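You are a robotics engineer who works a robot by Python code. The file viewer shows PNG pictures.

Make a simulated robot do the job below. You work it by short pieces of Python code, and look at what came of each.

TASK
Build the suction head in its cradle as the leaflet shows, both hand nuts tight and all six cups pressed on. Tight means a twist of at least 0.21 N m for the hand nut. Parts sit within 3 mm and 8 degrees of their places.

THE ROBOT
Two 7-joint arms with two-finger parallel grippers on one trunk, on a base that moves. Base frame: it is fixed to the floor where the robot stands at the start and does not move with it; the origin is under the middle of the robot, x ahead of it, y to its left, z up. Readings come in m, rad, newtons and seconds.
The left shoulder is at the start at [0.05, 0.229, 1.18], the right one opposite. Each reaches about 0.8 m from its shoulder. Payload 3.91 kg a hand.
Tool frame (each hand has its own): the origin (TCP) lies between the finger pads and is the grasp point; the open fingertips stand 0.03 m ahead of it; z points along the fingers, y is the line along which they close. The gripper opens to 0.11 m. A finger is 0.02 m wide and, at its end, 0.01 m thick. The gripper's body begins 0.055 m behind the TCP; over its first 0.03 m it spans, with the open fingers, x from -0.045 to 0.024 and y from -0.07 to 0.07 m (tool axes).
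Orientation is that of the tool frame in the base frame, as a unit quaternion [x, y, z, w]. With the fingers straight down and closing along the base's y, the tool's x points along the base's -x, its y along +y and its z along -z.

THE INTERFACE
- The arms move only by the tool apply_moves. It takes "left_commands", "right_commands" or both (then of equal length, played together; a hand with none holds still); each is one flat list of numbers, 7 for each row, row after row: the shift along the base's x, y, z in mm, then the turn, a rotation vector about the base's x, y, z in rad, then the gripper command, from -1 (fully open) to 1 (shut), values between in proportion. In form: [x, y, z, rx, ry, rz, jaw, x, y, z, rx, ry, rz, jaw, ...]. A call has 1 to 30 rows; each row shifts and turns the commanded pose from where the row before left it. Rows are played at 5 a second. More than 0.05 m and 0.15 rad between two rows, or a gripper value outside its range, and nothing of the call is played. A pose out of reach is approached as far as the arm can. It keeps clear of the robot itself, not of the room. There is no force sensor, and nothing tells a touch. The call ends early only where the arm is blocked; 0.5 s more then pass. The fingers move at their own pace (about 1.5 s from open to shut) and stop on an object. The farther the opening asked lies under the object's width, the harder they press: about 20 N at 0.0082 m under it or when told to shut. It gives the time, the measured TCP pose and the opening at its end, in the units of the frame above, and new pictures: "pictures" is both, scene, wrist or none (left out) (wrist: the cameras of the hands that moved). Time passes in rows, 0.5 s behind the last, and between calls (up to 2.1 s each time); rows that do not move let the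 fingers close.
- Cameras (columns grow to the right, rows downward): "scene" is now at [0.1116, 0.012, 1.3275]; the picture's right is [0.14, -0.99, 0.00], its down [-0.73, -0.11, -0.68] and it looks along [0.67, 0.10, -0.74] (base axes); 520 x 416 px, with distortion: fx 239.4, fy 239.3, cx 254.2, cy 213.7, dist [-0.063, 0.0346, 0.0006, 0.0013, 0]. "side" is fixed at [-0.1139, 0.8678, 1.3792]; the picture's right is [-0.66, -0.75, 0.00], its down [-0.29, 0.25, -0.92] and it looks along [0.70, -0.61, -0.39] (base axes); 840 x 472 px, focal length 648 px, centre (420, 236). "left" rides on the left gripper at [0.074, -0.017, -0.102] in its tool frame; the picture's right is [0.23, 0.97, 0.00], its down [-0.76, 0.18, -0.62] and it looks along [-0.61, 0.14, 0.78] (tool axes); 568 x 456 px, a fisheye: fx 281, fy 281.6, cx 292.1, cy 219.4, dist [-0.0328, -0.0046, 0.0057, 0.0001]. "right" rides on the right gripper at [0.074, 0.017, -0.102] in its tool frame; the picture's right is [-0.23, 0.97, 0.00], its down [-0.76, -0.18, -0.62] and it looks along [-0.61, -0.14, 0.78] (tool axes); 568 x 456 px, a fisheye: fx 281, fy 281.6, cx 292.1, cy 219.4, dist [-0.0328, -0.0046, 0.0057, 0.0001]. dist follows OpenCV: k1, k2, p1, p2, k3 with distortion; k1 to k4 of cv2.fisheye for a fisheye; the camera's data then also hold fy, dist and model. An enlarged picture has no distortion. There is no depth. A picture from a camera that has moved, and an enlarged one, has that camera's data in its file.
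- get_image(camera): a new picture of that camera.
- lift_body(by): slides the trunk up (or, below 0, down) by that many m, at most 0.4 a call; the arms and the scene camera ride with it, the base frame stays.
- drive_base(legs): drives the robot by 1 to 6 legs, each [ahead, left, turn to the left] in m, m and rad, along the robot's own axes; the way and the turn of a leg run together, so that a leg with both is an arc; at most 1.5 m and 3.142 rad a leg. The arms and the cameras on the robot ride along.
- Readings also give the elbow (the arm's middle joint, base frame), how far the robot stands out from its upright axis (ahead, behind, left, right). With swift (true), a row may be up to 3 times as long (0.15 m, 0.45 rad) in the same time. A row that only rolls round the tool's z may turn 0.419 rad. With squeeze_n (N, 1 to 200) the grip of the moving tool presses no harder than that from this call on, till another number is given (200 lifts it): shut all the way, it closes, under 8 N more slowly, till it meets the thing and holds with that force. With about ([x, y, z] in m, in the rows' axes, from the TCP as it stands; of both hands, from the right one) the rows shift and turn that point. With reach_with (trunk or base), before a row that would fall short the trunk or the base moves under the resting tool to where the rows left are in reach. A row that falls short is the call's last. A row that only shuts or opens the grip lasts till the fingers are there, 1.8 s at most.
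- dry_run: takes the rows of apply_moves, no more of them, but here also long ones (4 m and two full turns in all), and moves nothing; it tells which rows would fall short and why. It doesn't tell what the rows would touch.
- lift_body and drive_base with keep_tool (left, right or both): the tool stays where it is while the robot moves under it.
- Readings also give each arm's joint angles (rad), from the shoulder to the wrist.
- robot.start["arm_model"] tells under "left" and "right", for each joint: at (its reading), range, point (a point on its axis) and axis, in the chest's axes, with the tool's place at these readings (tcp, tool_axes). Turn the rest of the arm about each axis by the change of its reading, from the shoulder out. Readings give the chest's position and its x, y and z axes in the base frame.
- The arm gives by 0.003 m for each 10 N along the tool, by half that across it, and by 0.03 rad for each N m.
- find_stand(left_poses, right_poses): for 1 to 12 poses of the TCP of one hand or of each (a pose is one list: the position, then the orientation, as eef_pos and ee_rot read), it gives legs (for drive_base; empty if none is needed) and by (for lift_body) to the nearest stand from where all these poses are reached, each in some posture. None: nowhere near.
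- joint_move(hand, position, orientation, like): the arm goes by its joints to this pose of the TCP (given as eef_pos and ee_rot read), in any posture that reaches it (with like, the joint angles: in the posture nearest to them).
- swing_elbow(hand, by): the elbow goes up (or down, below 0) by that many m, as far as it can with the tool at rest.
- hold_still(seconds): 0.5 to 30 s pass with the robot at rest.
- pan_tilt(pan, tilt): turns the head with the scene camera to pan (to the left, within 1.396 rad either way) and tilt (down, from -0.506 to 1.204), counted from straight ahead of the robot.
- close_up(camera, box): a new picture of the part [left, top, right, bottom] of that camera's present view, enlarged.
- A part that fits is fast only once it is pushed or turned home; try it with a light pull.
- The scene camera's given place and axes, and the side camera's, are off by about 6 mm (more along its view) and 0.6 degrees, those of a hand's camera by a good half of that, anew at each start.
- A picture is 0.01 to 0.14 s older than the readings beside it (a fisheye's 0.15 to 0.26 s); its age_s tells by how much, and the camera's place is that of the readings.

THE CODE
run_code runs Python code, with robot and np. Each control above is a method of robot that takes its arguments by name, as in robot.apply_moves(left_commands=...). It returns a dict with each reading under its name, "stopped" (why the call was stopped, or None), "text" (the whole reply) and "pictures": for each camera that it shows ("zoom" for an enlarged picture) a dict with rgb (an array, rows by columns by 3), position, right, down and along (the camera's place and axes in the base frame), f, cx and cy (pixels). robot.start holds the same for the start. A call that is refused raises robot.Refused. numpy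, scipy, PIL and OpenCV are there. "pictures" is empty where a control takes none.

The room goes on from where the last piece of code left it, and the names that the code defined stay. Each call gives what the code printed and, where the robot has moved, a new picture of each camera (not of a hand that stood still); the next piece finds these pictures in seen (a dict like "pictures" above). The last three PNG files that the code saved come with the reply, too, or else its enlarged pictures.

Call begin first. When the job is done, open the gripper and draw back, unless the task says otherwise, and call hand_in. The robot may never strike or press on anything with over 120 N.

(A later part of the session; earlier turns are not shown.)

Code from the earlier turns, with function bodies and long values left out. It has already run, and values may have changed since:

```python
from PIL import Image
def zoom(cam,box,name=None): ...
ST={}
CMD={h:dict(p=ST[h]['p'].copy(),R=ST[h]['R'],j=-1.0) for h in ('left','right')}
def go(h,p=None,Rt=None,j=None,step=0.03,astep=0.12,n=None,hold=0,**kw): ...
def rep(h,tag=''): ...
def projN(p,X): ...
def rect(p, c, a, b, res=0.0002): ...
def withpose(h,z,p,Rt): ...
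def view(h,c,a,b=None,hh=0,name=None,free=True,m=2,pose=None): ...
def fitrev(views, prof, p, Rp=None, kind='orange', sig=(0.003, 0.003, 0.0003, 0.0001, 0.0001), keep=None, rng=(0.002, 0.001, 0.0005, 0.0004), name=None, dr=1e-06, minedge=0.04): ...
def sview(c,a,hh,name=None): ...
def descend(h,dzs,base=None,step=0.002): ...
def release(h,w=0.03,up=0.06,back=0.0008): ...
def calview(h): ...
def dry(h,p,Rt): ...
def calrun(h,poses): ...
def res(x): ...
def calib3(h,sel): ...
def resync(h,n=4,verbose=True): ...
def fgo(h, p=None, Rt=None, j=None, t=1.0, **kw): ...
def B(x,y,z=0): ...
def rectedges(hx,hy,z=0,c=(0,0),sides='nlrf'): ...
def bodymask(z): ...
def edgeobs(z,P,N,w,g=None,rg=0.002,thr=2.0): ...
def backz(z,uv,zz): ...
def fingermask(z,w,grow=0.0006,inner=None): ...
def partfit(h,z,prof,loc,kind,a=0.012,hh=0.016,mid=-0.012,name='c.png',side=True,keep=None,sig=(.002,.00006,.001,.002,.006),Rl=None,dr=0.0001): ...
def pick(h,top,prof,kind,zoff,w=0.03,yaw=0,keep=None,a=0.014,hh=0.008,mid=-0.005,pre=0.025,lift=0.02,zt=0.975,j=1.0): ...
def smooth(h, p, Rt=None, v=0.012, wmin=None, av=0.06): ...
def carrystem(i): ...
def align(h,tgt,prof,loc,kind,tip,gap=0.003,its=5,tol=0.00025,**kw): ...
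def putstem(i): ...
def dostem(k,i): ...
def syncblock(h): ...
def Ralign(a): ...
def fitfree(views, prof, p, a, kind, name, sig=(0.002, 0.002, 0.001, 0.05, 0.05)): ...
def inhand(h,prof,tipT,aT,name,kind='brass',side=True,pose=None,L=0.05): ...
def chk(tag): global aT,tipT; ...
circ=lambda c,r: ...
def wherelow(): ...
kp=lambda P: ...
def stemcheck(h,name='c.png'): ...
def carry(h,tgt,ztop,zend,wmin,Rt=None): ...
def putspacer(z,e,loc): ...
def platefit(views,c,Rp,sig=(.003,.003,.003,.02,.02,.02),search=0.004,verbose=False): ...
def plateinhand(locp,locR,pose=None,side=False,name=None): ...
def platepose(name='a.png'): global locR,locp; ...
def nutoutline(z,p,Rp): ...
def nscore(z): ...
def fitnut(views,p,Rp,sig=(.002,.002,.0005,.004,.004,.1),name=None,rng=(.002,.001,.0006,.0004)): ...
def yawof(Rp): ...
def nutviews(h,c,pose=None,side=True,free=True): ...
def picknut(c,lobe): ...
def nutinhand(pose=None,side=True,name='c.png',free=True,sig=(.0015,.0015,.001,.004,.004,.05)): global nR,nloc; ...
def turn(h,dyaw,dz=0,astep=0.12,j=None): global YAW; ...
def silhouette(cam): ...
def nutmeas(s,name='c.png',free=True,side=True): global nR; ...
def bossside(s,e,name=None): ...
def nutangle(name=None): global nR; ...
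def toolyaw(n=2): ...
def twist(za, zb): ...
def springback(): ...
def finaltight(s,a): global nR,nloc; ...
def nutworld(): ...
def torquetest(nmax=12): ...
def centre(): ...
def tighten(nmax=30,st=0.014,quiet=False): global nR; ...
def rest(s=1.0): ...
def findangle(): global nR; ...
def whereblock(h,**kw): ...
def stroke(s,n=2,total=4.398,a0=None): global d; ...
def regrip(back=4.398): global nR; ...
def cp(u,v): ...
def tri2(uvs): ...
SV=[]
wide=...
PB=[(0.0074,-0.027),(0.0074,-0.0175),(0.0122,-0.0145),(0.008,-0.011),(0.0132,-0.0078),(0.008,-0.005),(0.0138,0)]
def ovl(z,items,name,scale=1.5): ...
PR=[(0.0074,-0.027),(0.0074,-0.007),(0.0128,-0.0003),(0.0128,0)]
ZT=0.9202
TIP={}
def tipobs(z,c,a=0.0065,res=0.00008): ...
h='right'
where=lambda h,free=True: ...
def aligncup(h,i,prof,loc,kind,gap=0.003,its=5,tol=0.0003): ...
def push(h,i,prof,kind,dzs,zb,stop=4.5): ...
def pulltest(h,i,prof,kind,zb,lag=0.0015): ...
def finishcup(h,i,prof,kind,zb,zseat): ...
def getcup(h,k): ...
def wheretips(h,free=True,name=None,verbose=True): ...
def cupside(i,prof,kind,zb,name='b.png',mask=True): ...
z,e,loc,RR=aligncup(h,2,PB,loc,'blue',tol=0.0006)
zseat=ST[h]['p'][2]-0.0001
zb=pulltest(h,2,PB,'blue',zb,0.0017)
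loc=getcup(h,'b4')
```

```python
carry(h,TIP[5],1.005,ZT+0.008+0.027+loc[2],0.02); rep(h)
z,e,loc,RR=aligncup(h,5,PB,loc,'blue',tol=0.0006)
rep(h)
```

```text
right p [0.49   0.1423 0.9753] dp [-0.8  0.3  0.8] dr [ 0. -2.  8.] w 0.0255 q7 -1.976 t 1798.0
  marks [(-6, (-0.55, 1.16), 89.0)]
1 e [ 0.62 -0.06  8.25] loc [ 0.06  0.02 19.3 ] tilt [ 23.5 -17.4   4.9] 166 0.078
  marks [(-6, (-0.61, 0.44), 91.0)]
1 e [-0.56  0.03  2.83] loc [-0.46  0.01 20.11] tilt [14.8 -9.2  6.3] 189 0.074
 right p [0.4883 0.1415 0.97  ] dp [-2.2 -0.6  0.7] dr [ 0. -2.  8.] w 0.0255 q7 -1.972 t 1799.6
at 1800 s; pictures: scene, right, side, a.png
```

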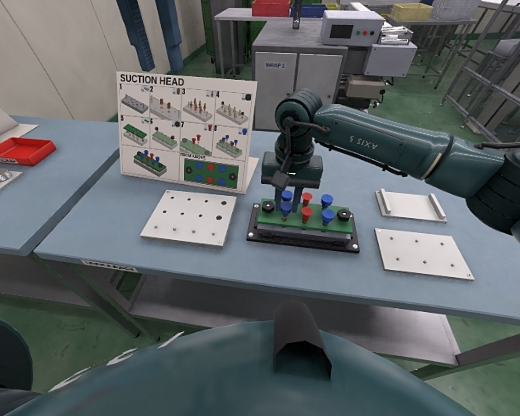

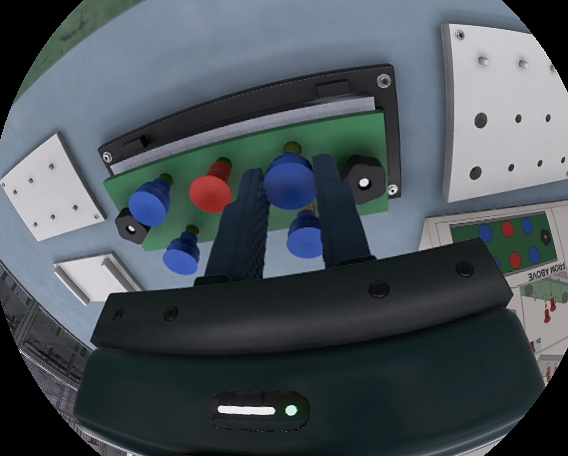

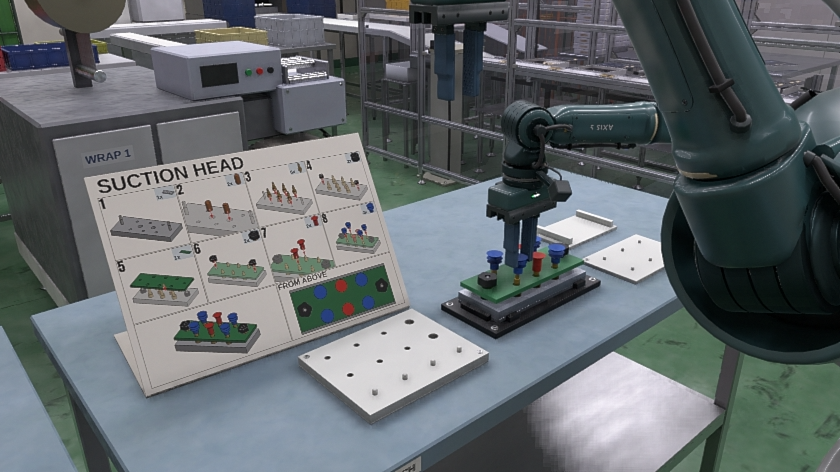

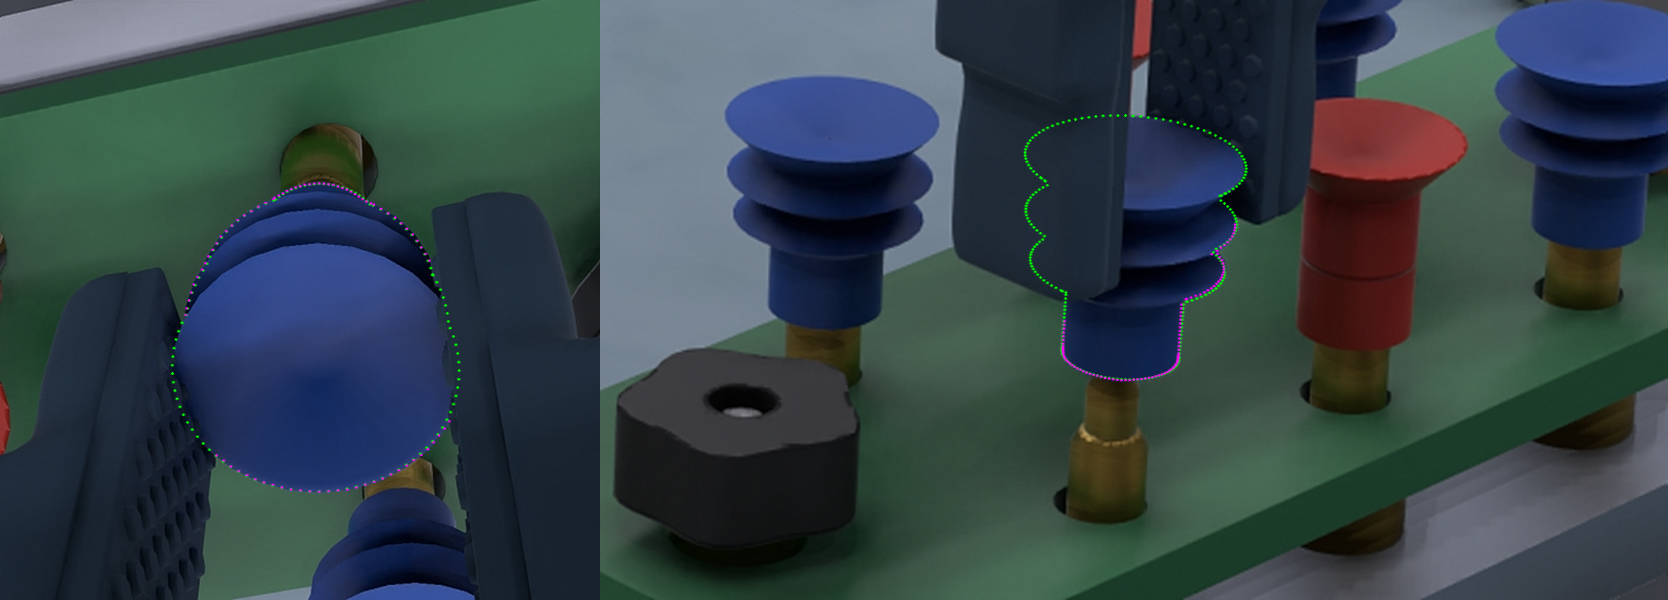

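```python
go(h,CMD[h]['p']+[0.0007,0,-0.0015]); rest(1.0)
z,e,loc,RR=aligncup(h,5,PB,loc,'blue',its=1); rep(h)
```

```text
marks [(-6, (-0.19, 1.37), 92.0)]
1 e [0.47 0.08 1.72] loc [-0.3   0.02 19.88] tilt [ 13.9 -11.    5.1] 182 0.072
 right p [0.4901 0.1422 0.9693] dp [-1.1  0.1  1.5] dr [ 0. -2.  8.] w 0.0255 q7 -1.976 t 1800.9
at 1801 s; pictures: scene, side, a.png
```

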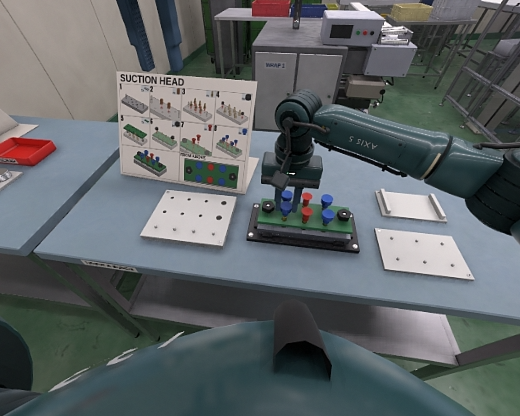

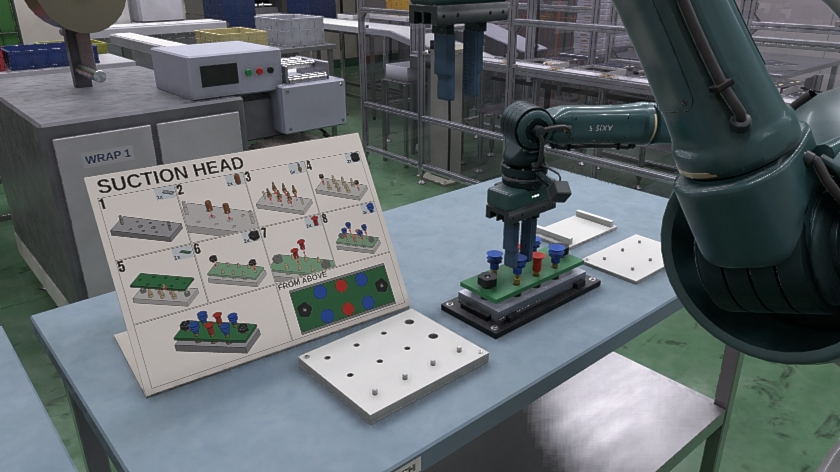

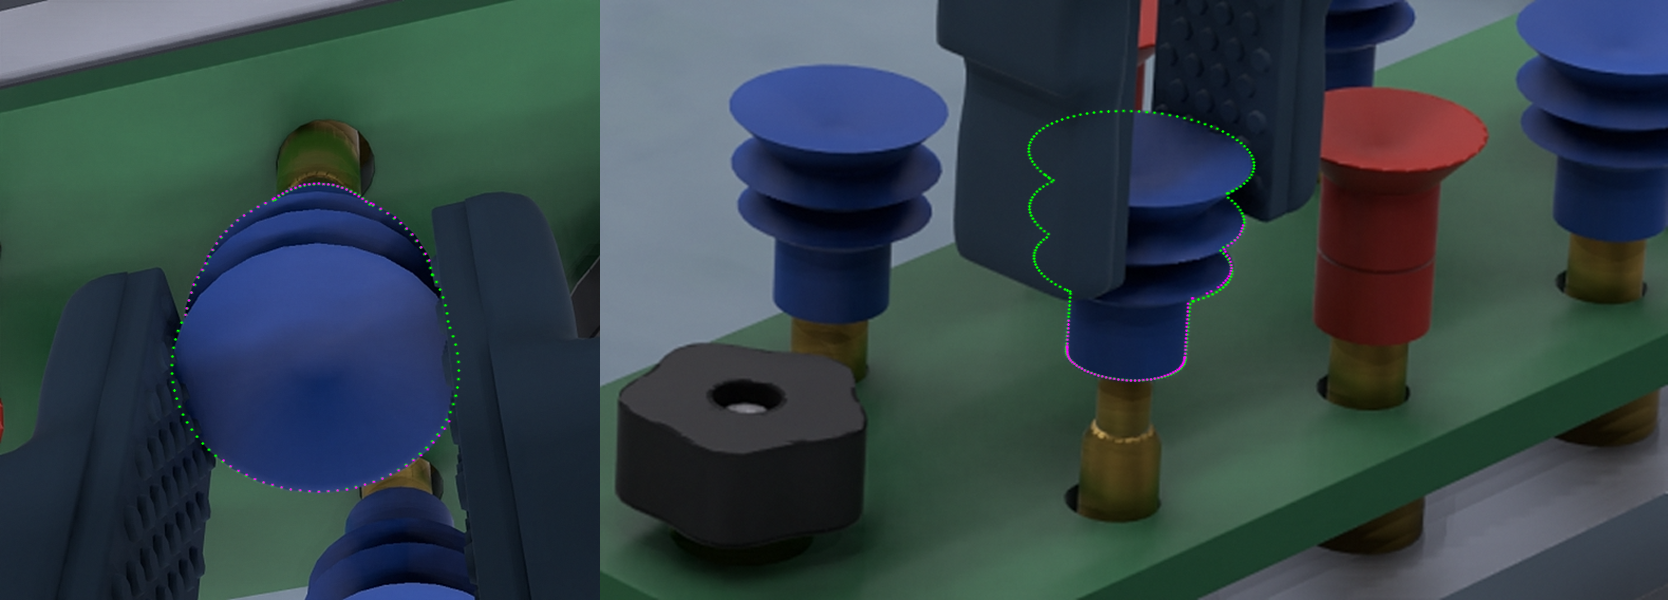

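```python
CMD[h]['p']=CMD[h]['p']+np.array([-0.0012,0,0.001])
zb=push(h,5,PB,'blue',[0.0022,0.0022],e[2],stop=3.0)
assert zb<-0.0015
zb=push(h,5,PB,'blue',[0.002]*8,zb,stop=6.5)
```

```text
cmd z 0.9666 cup bottom [ 0.32  0.12 -0.94] tilt [  3. -10.] lag [-0.   0.5 -0.5] [ 0. -2.  8.] w 0.0255 97 0.036
 cmd z 0.9644 cup bottom [ 0.31  0.1  -2.54] tilt [  2. -10.] lag [ 0.5  0.2 -0.5] [ 0. -2.  8.] w 0.0255 95 0.049
 cmd z 0.9624 cup bottom [ 0.16  0.3  -3.12] tilt [ 9. -3.] lag [ 0.8  0.1 -0.3] [ 0. -4.  8.] w 0.0255 90 0.036
 cmd z 0.9604 cup bottom [ 0.39  0.03 -4.37] tilt [  0. -13.] lag [0.6 0.1 2.9] [ 0. -4.  8.] w 0.0255 98 0.034
 cmd z 0.9584 cup bottom [ 0.45 -0.02 -5.34] tilt [ -2. -15.] lag [1.  0.7 3.3] [ 0. -4.  8.] w 0.0255 93 0.04
 cmd z 0.9564 cup bottom [ 0.26  0.23 -8.15] tilt [ 7. -8.] lag [0.9 0.4 2.5] [ 0. -4.  8.] w 0.0255 96 0.039
 cmd z 0.9544 cup bottom [ 0.25  0.29 -8.61] tilt [ 9. -7.] lag [1.2 0.2 3. ] [ 2. -4.  4.] w 0.0255 92 0.036
 cmd z 0.9524 cup bottom [ 0.25  0.35 -8.76] tilt [11. -6.] lag [1.2 0.2 4.8] [ 2. -4.  4.] w 0.0255 92 0.04
 cmd z 0.9504 cup bottom [ 0.44  0.24 -9.06] tilt [  7. -14.] lag [1.2 0.3 6.6] [ 2. -8.  6.] w 0.0255 93 0.041
 stop
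at 1815 s; pictures: scene, right, side, b.png
```

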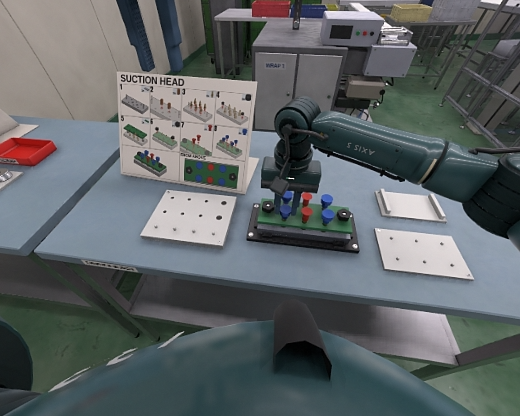

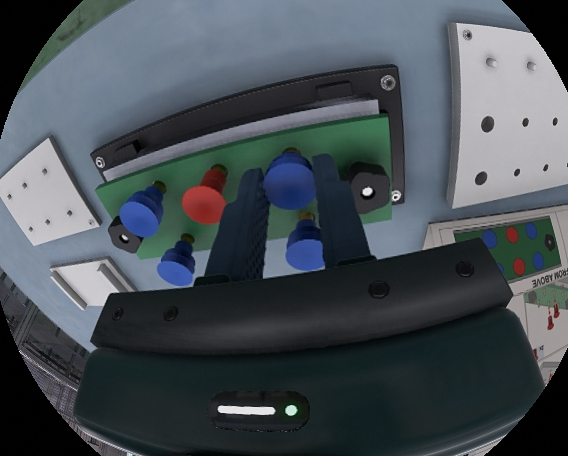

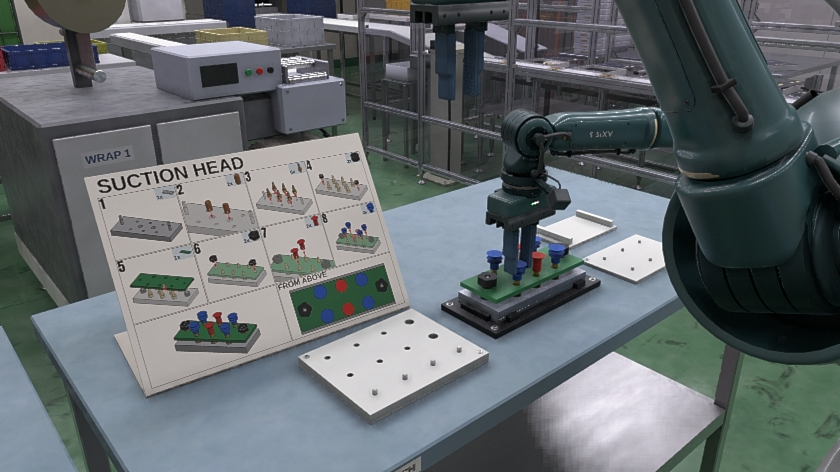

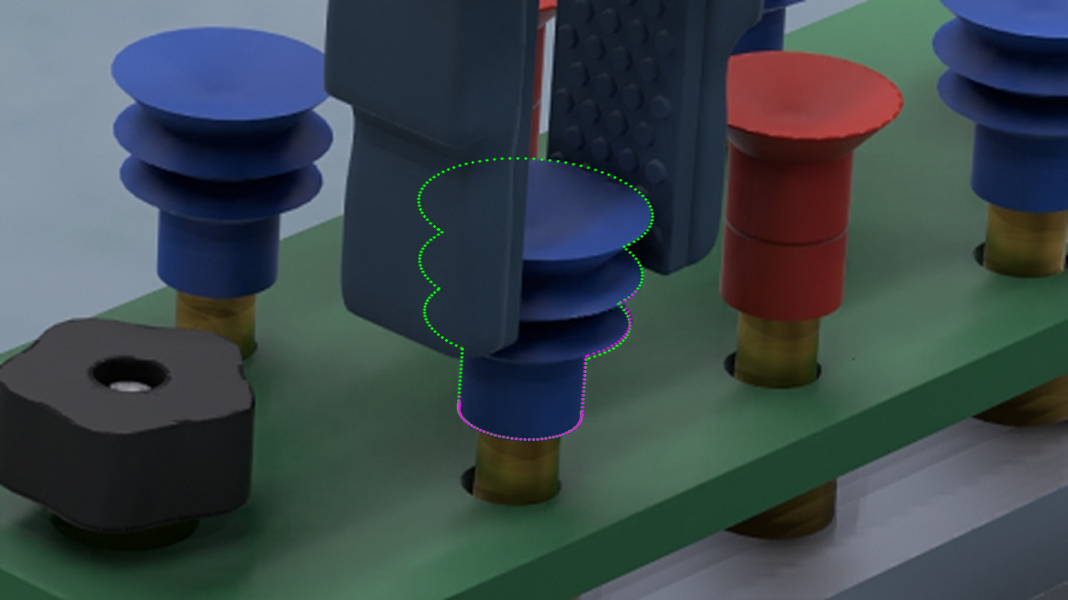

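```python
zseat=ST[h]['p'][2]+0.0001
zb=push(h,5,PB,'blue',[-0.004],zb-0.0024,stop=9)
zb=pulltest(h,5,PB,'blue',zb,0.0019)
assert zb<-0.0076
finishcup(h,5,PB,'blue',zb,zseat)
go(h,[0.50,0.094,1.03],step=0.015); go(h,j=-1); rest(1.2)
zs=sview(B(0,0,0.02),0.075,0.03,name='a.png')
zh=view(h,B(0,0,0.035),0.055,0.115,0.02,name='b.png')
for i in range(2,8):
    prof,kind=(PR,'red') if i in(3,6) else (PB,'blue')
    top=TIP[i]+[0,0,0.0185]; z1=sview(TIP[i]+[0,0,0.006],0.02,0.024); z2=view(h,top+[0,0,-0.012],0.017,0.017,0.016); 
    z2=withpose(h,z2,z2['tp']-[0,0.0008,0],z2['tR'])
    pp,RR,inf=fitrev([z1,z2],prof,top,kind=kind,sig=(.001,.001,.002,.03,.03),dr=0.0001)
    print(i,kind,'top vs tip',np.round((pp-TIP[i])*1000,2),'tilt deg',np.round(np.degrees(np.linalg.norm(RR.as_rotvec())),1),inf['n'],inf['med'])
zl=zoom('side',[150,240,410,380],'c.png')
Image.open('a.png').save('a.png');Image.open('b.png').save('b.png')
```

```text
cmd z 0.9544 cup bottom [ 0.43  0.23 -9.04] tilt [  6. -13.] lag [1.3 0.3 2.6] [ 0. -4.  6.] w 0.0255 94 0.042
 pull: cmd z 0.9597 cup bottom [ 0.39  0.24 -8.63] lag [ 1.4  0.2 -2.3]
 repress lag [1.3 0.4 5.6]
 unloaded lag [1.4 0.4 0.8]
 w 0.0365
 free: bottom [ 0.5   0.3  -8.82] tilt [ 3. -9.] 213 0.092
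2 blue top vs tip [ 0.22  0.34 18.37] tilt deg 0.5 321 0.117
3 red top vs tip [ 0.01  0.17 18.29] tilt deg 0.4 346 0.092
4 blue top vs tip [ 0.54 -0.16 18.22] tilt deg 0.4 287 0.111
5 blue top vs tip [ 0.12  0.4  18.22] tilt deg 0.7 263 0.11
6 red top vs tip [ 0.04  0.35 18.49] tilt deg 0.5 332 0.093
7 blue top vs tip [-0.32  0.39 18.68] tilt deg 0.9 308 0.081
at 1829 s; pictures: scene, right, side, c.png, a.png, b.png
```

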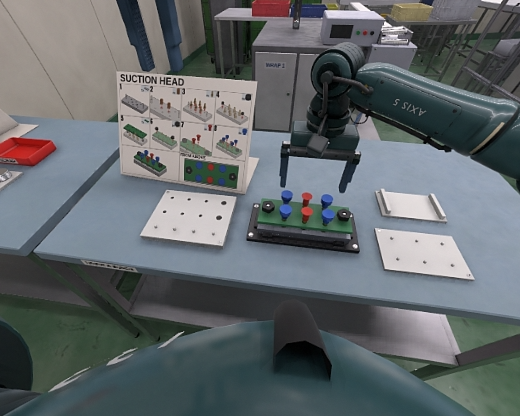

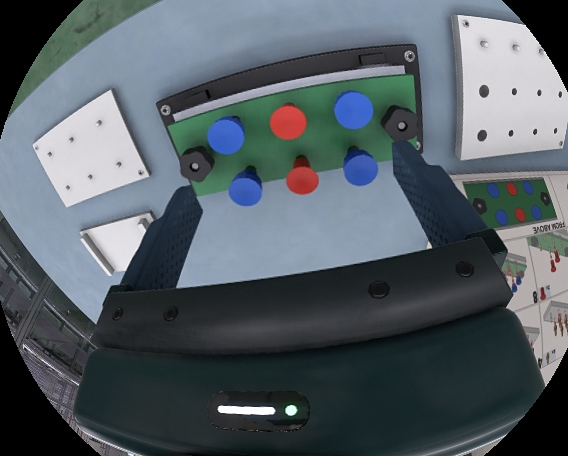

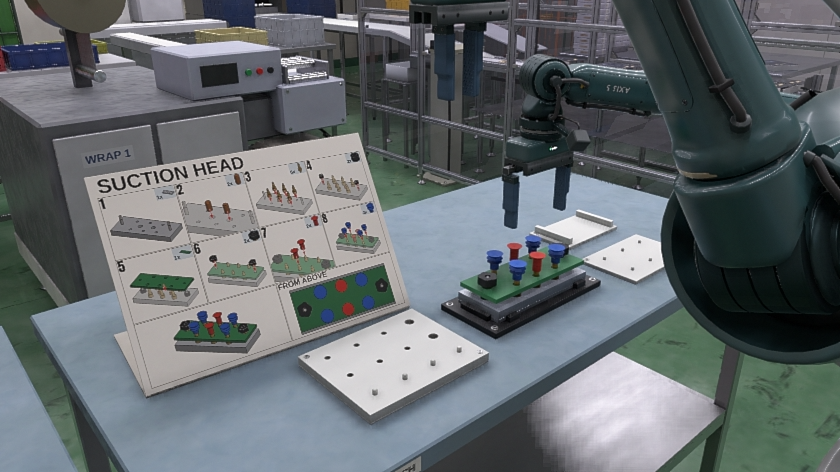

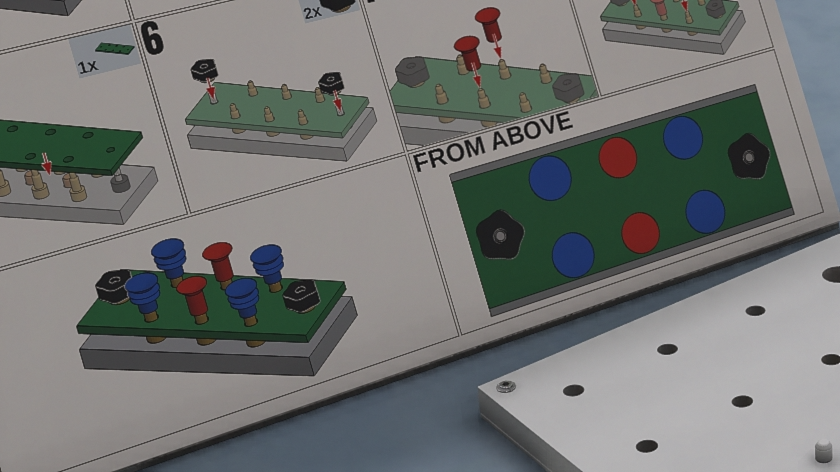

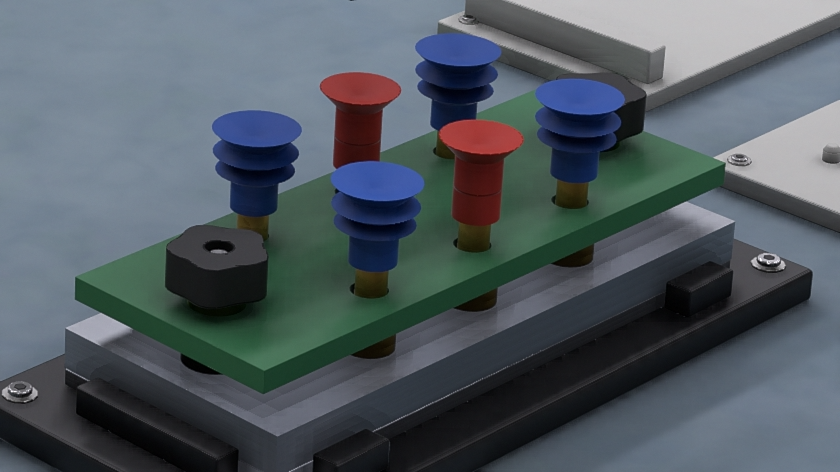

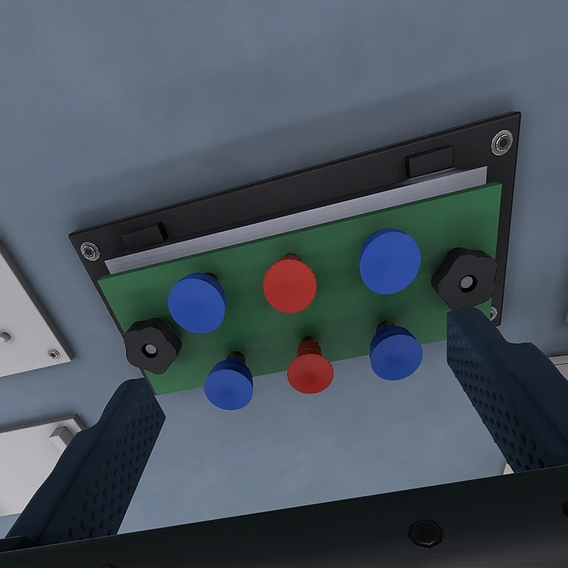

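```python
rows=[]
olds=[]
for c in (np.array([0.5155,0.1841,0.921]),np.array([0.5145,0.0041,0.921])):
    zn=view(h,c,0.024,0.024,0.003)
    best=None
    for z in list(SV)+([wide] if isinstance(wide,dict) else list(wide)):
        if 'tp' not in z: continue
        u=projN(z,np.array(circ(c,0.017))); H,W=z['rgb'].shape[:2]
        f=((u[:,0]>0)&(u[:,0]<W)&(u[:,1]>0)&(u[:,1]<H)).mean()
        if best is None or f>best[0]: best=(f,z)
    print(best[0])
    g=lambda im:np.clip(im.astype(float)*2.2,0,255).astype(np.uint8)
    rows.append(np.concatenate([g(rect(best[1],c,0.022,0.022,0.00012)),g(rect(zn,c,0.022,0.022,0.00012))],1))
Image.fromarray(np.concatenate(rows,0)).save('a.png')
go(h,[0.50,0.094,1.08],step=0.02); go(h,[0.42,-0.10,1.10],step=0.025); go('left',j=-1); rest(1.8)
rep('right'); rep('left')
zs=sview(B(0,0,0.02),0.085,0.035,name='b.png')
```

```text
1.0
1.0
 right p [ 0.4216 -0.1002  1.0993] dp [ 1.6 -0.2 -0.7] dr [0. 4. 6.] w 0.1093 q7 -2.185 t 1835.7
 left p [0.4407 0.3292 1.2595] dp [ 0.7 -0.8 -0.5] dr [-2.  0.  2.] w 0.1098 q7 -2.628 t 1835.7
at 1836 s; pictures: scene, right, left, side, a.png, b.png
```

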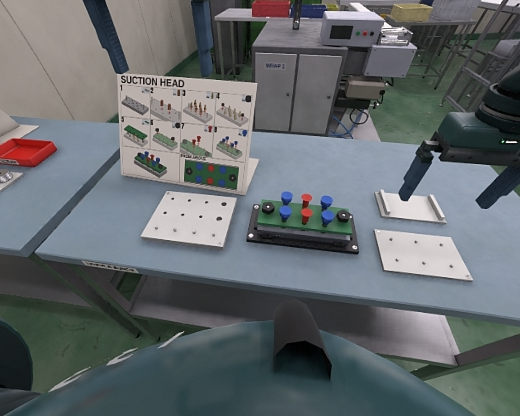

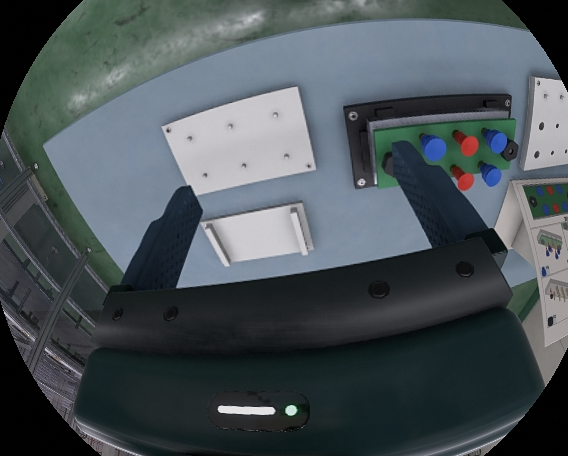

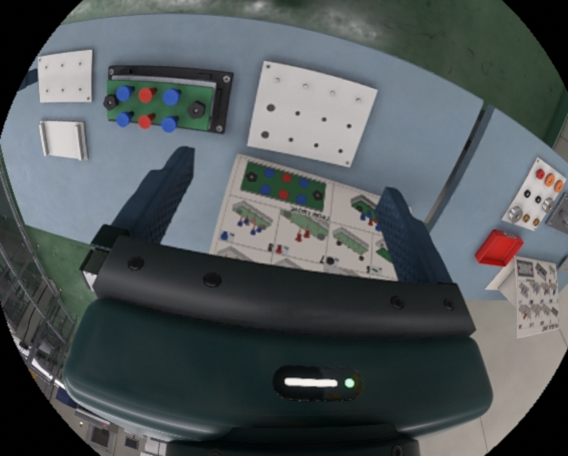

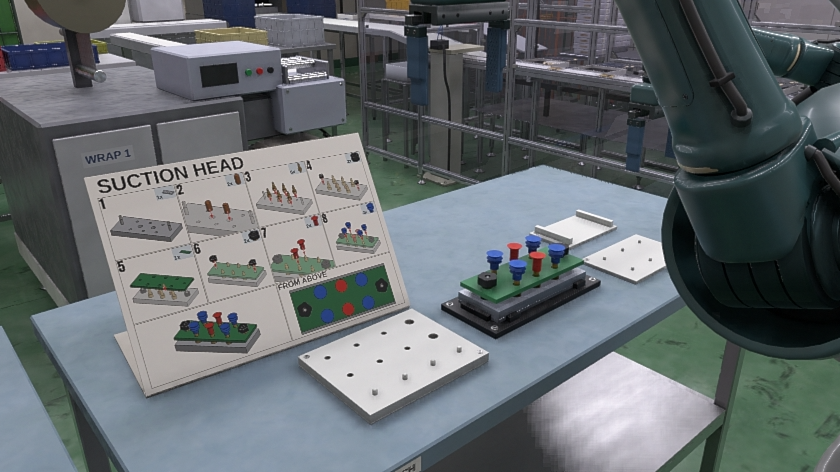

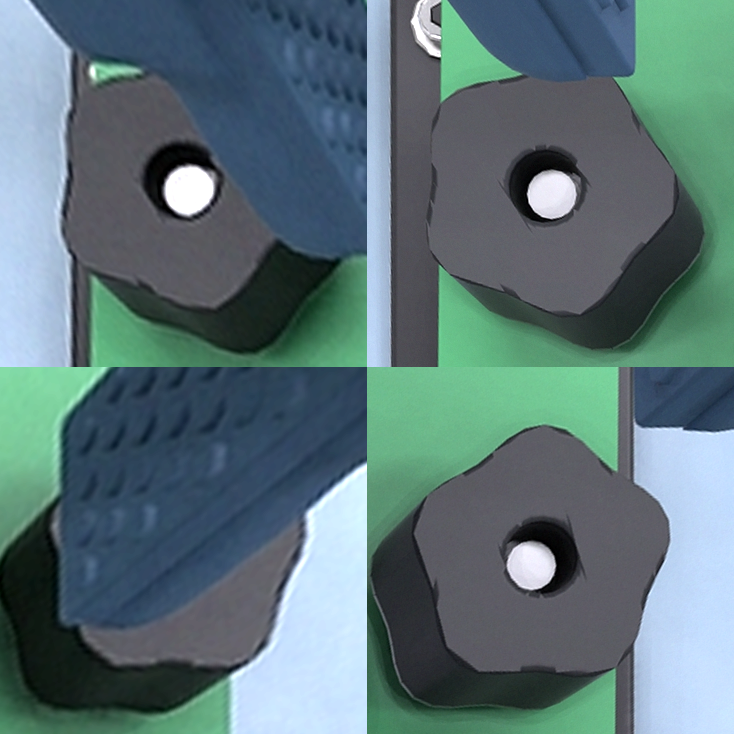

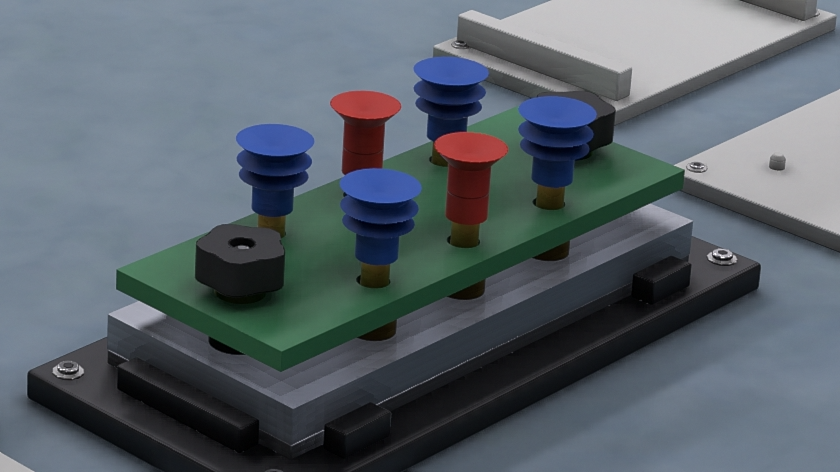

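Request:
hand_in()

```text
Handed in.
```

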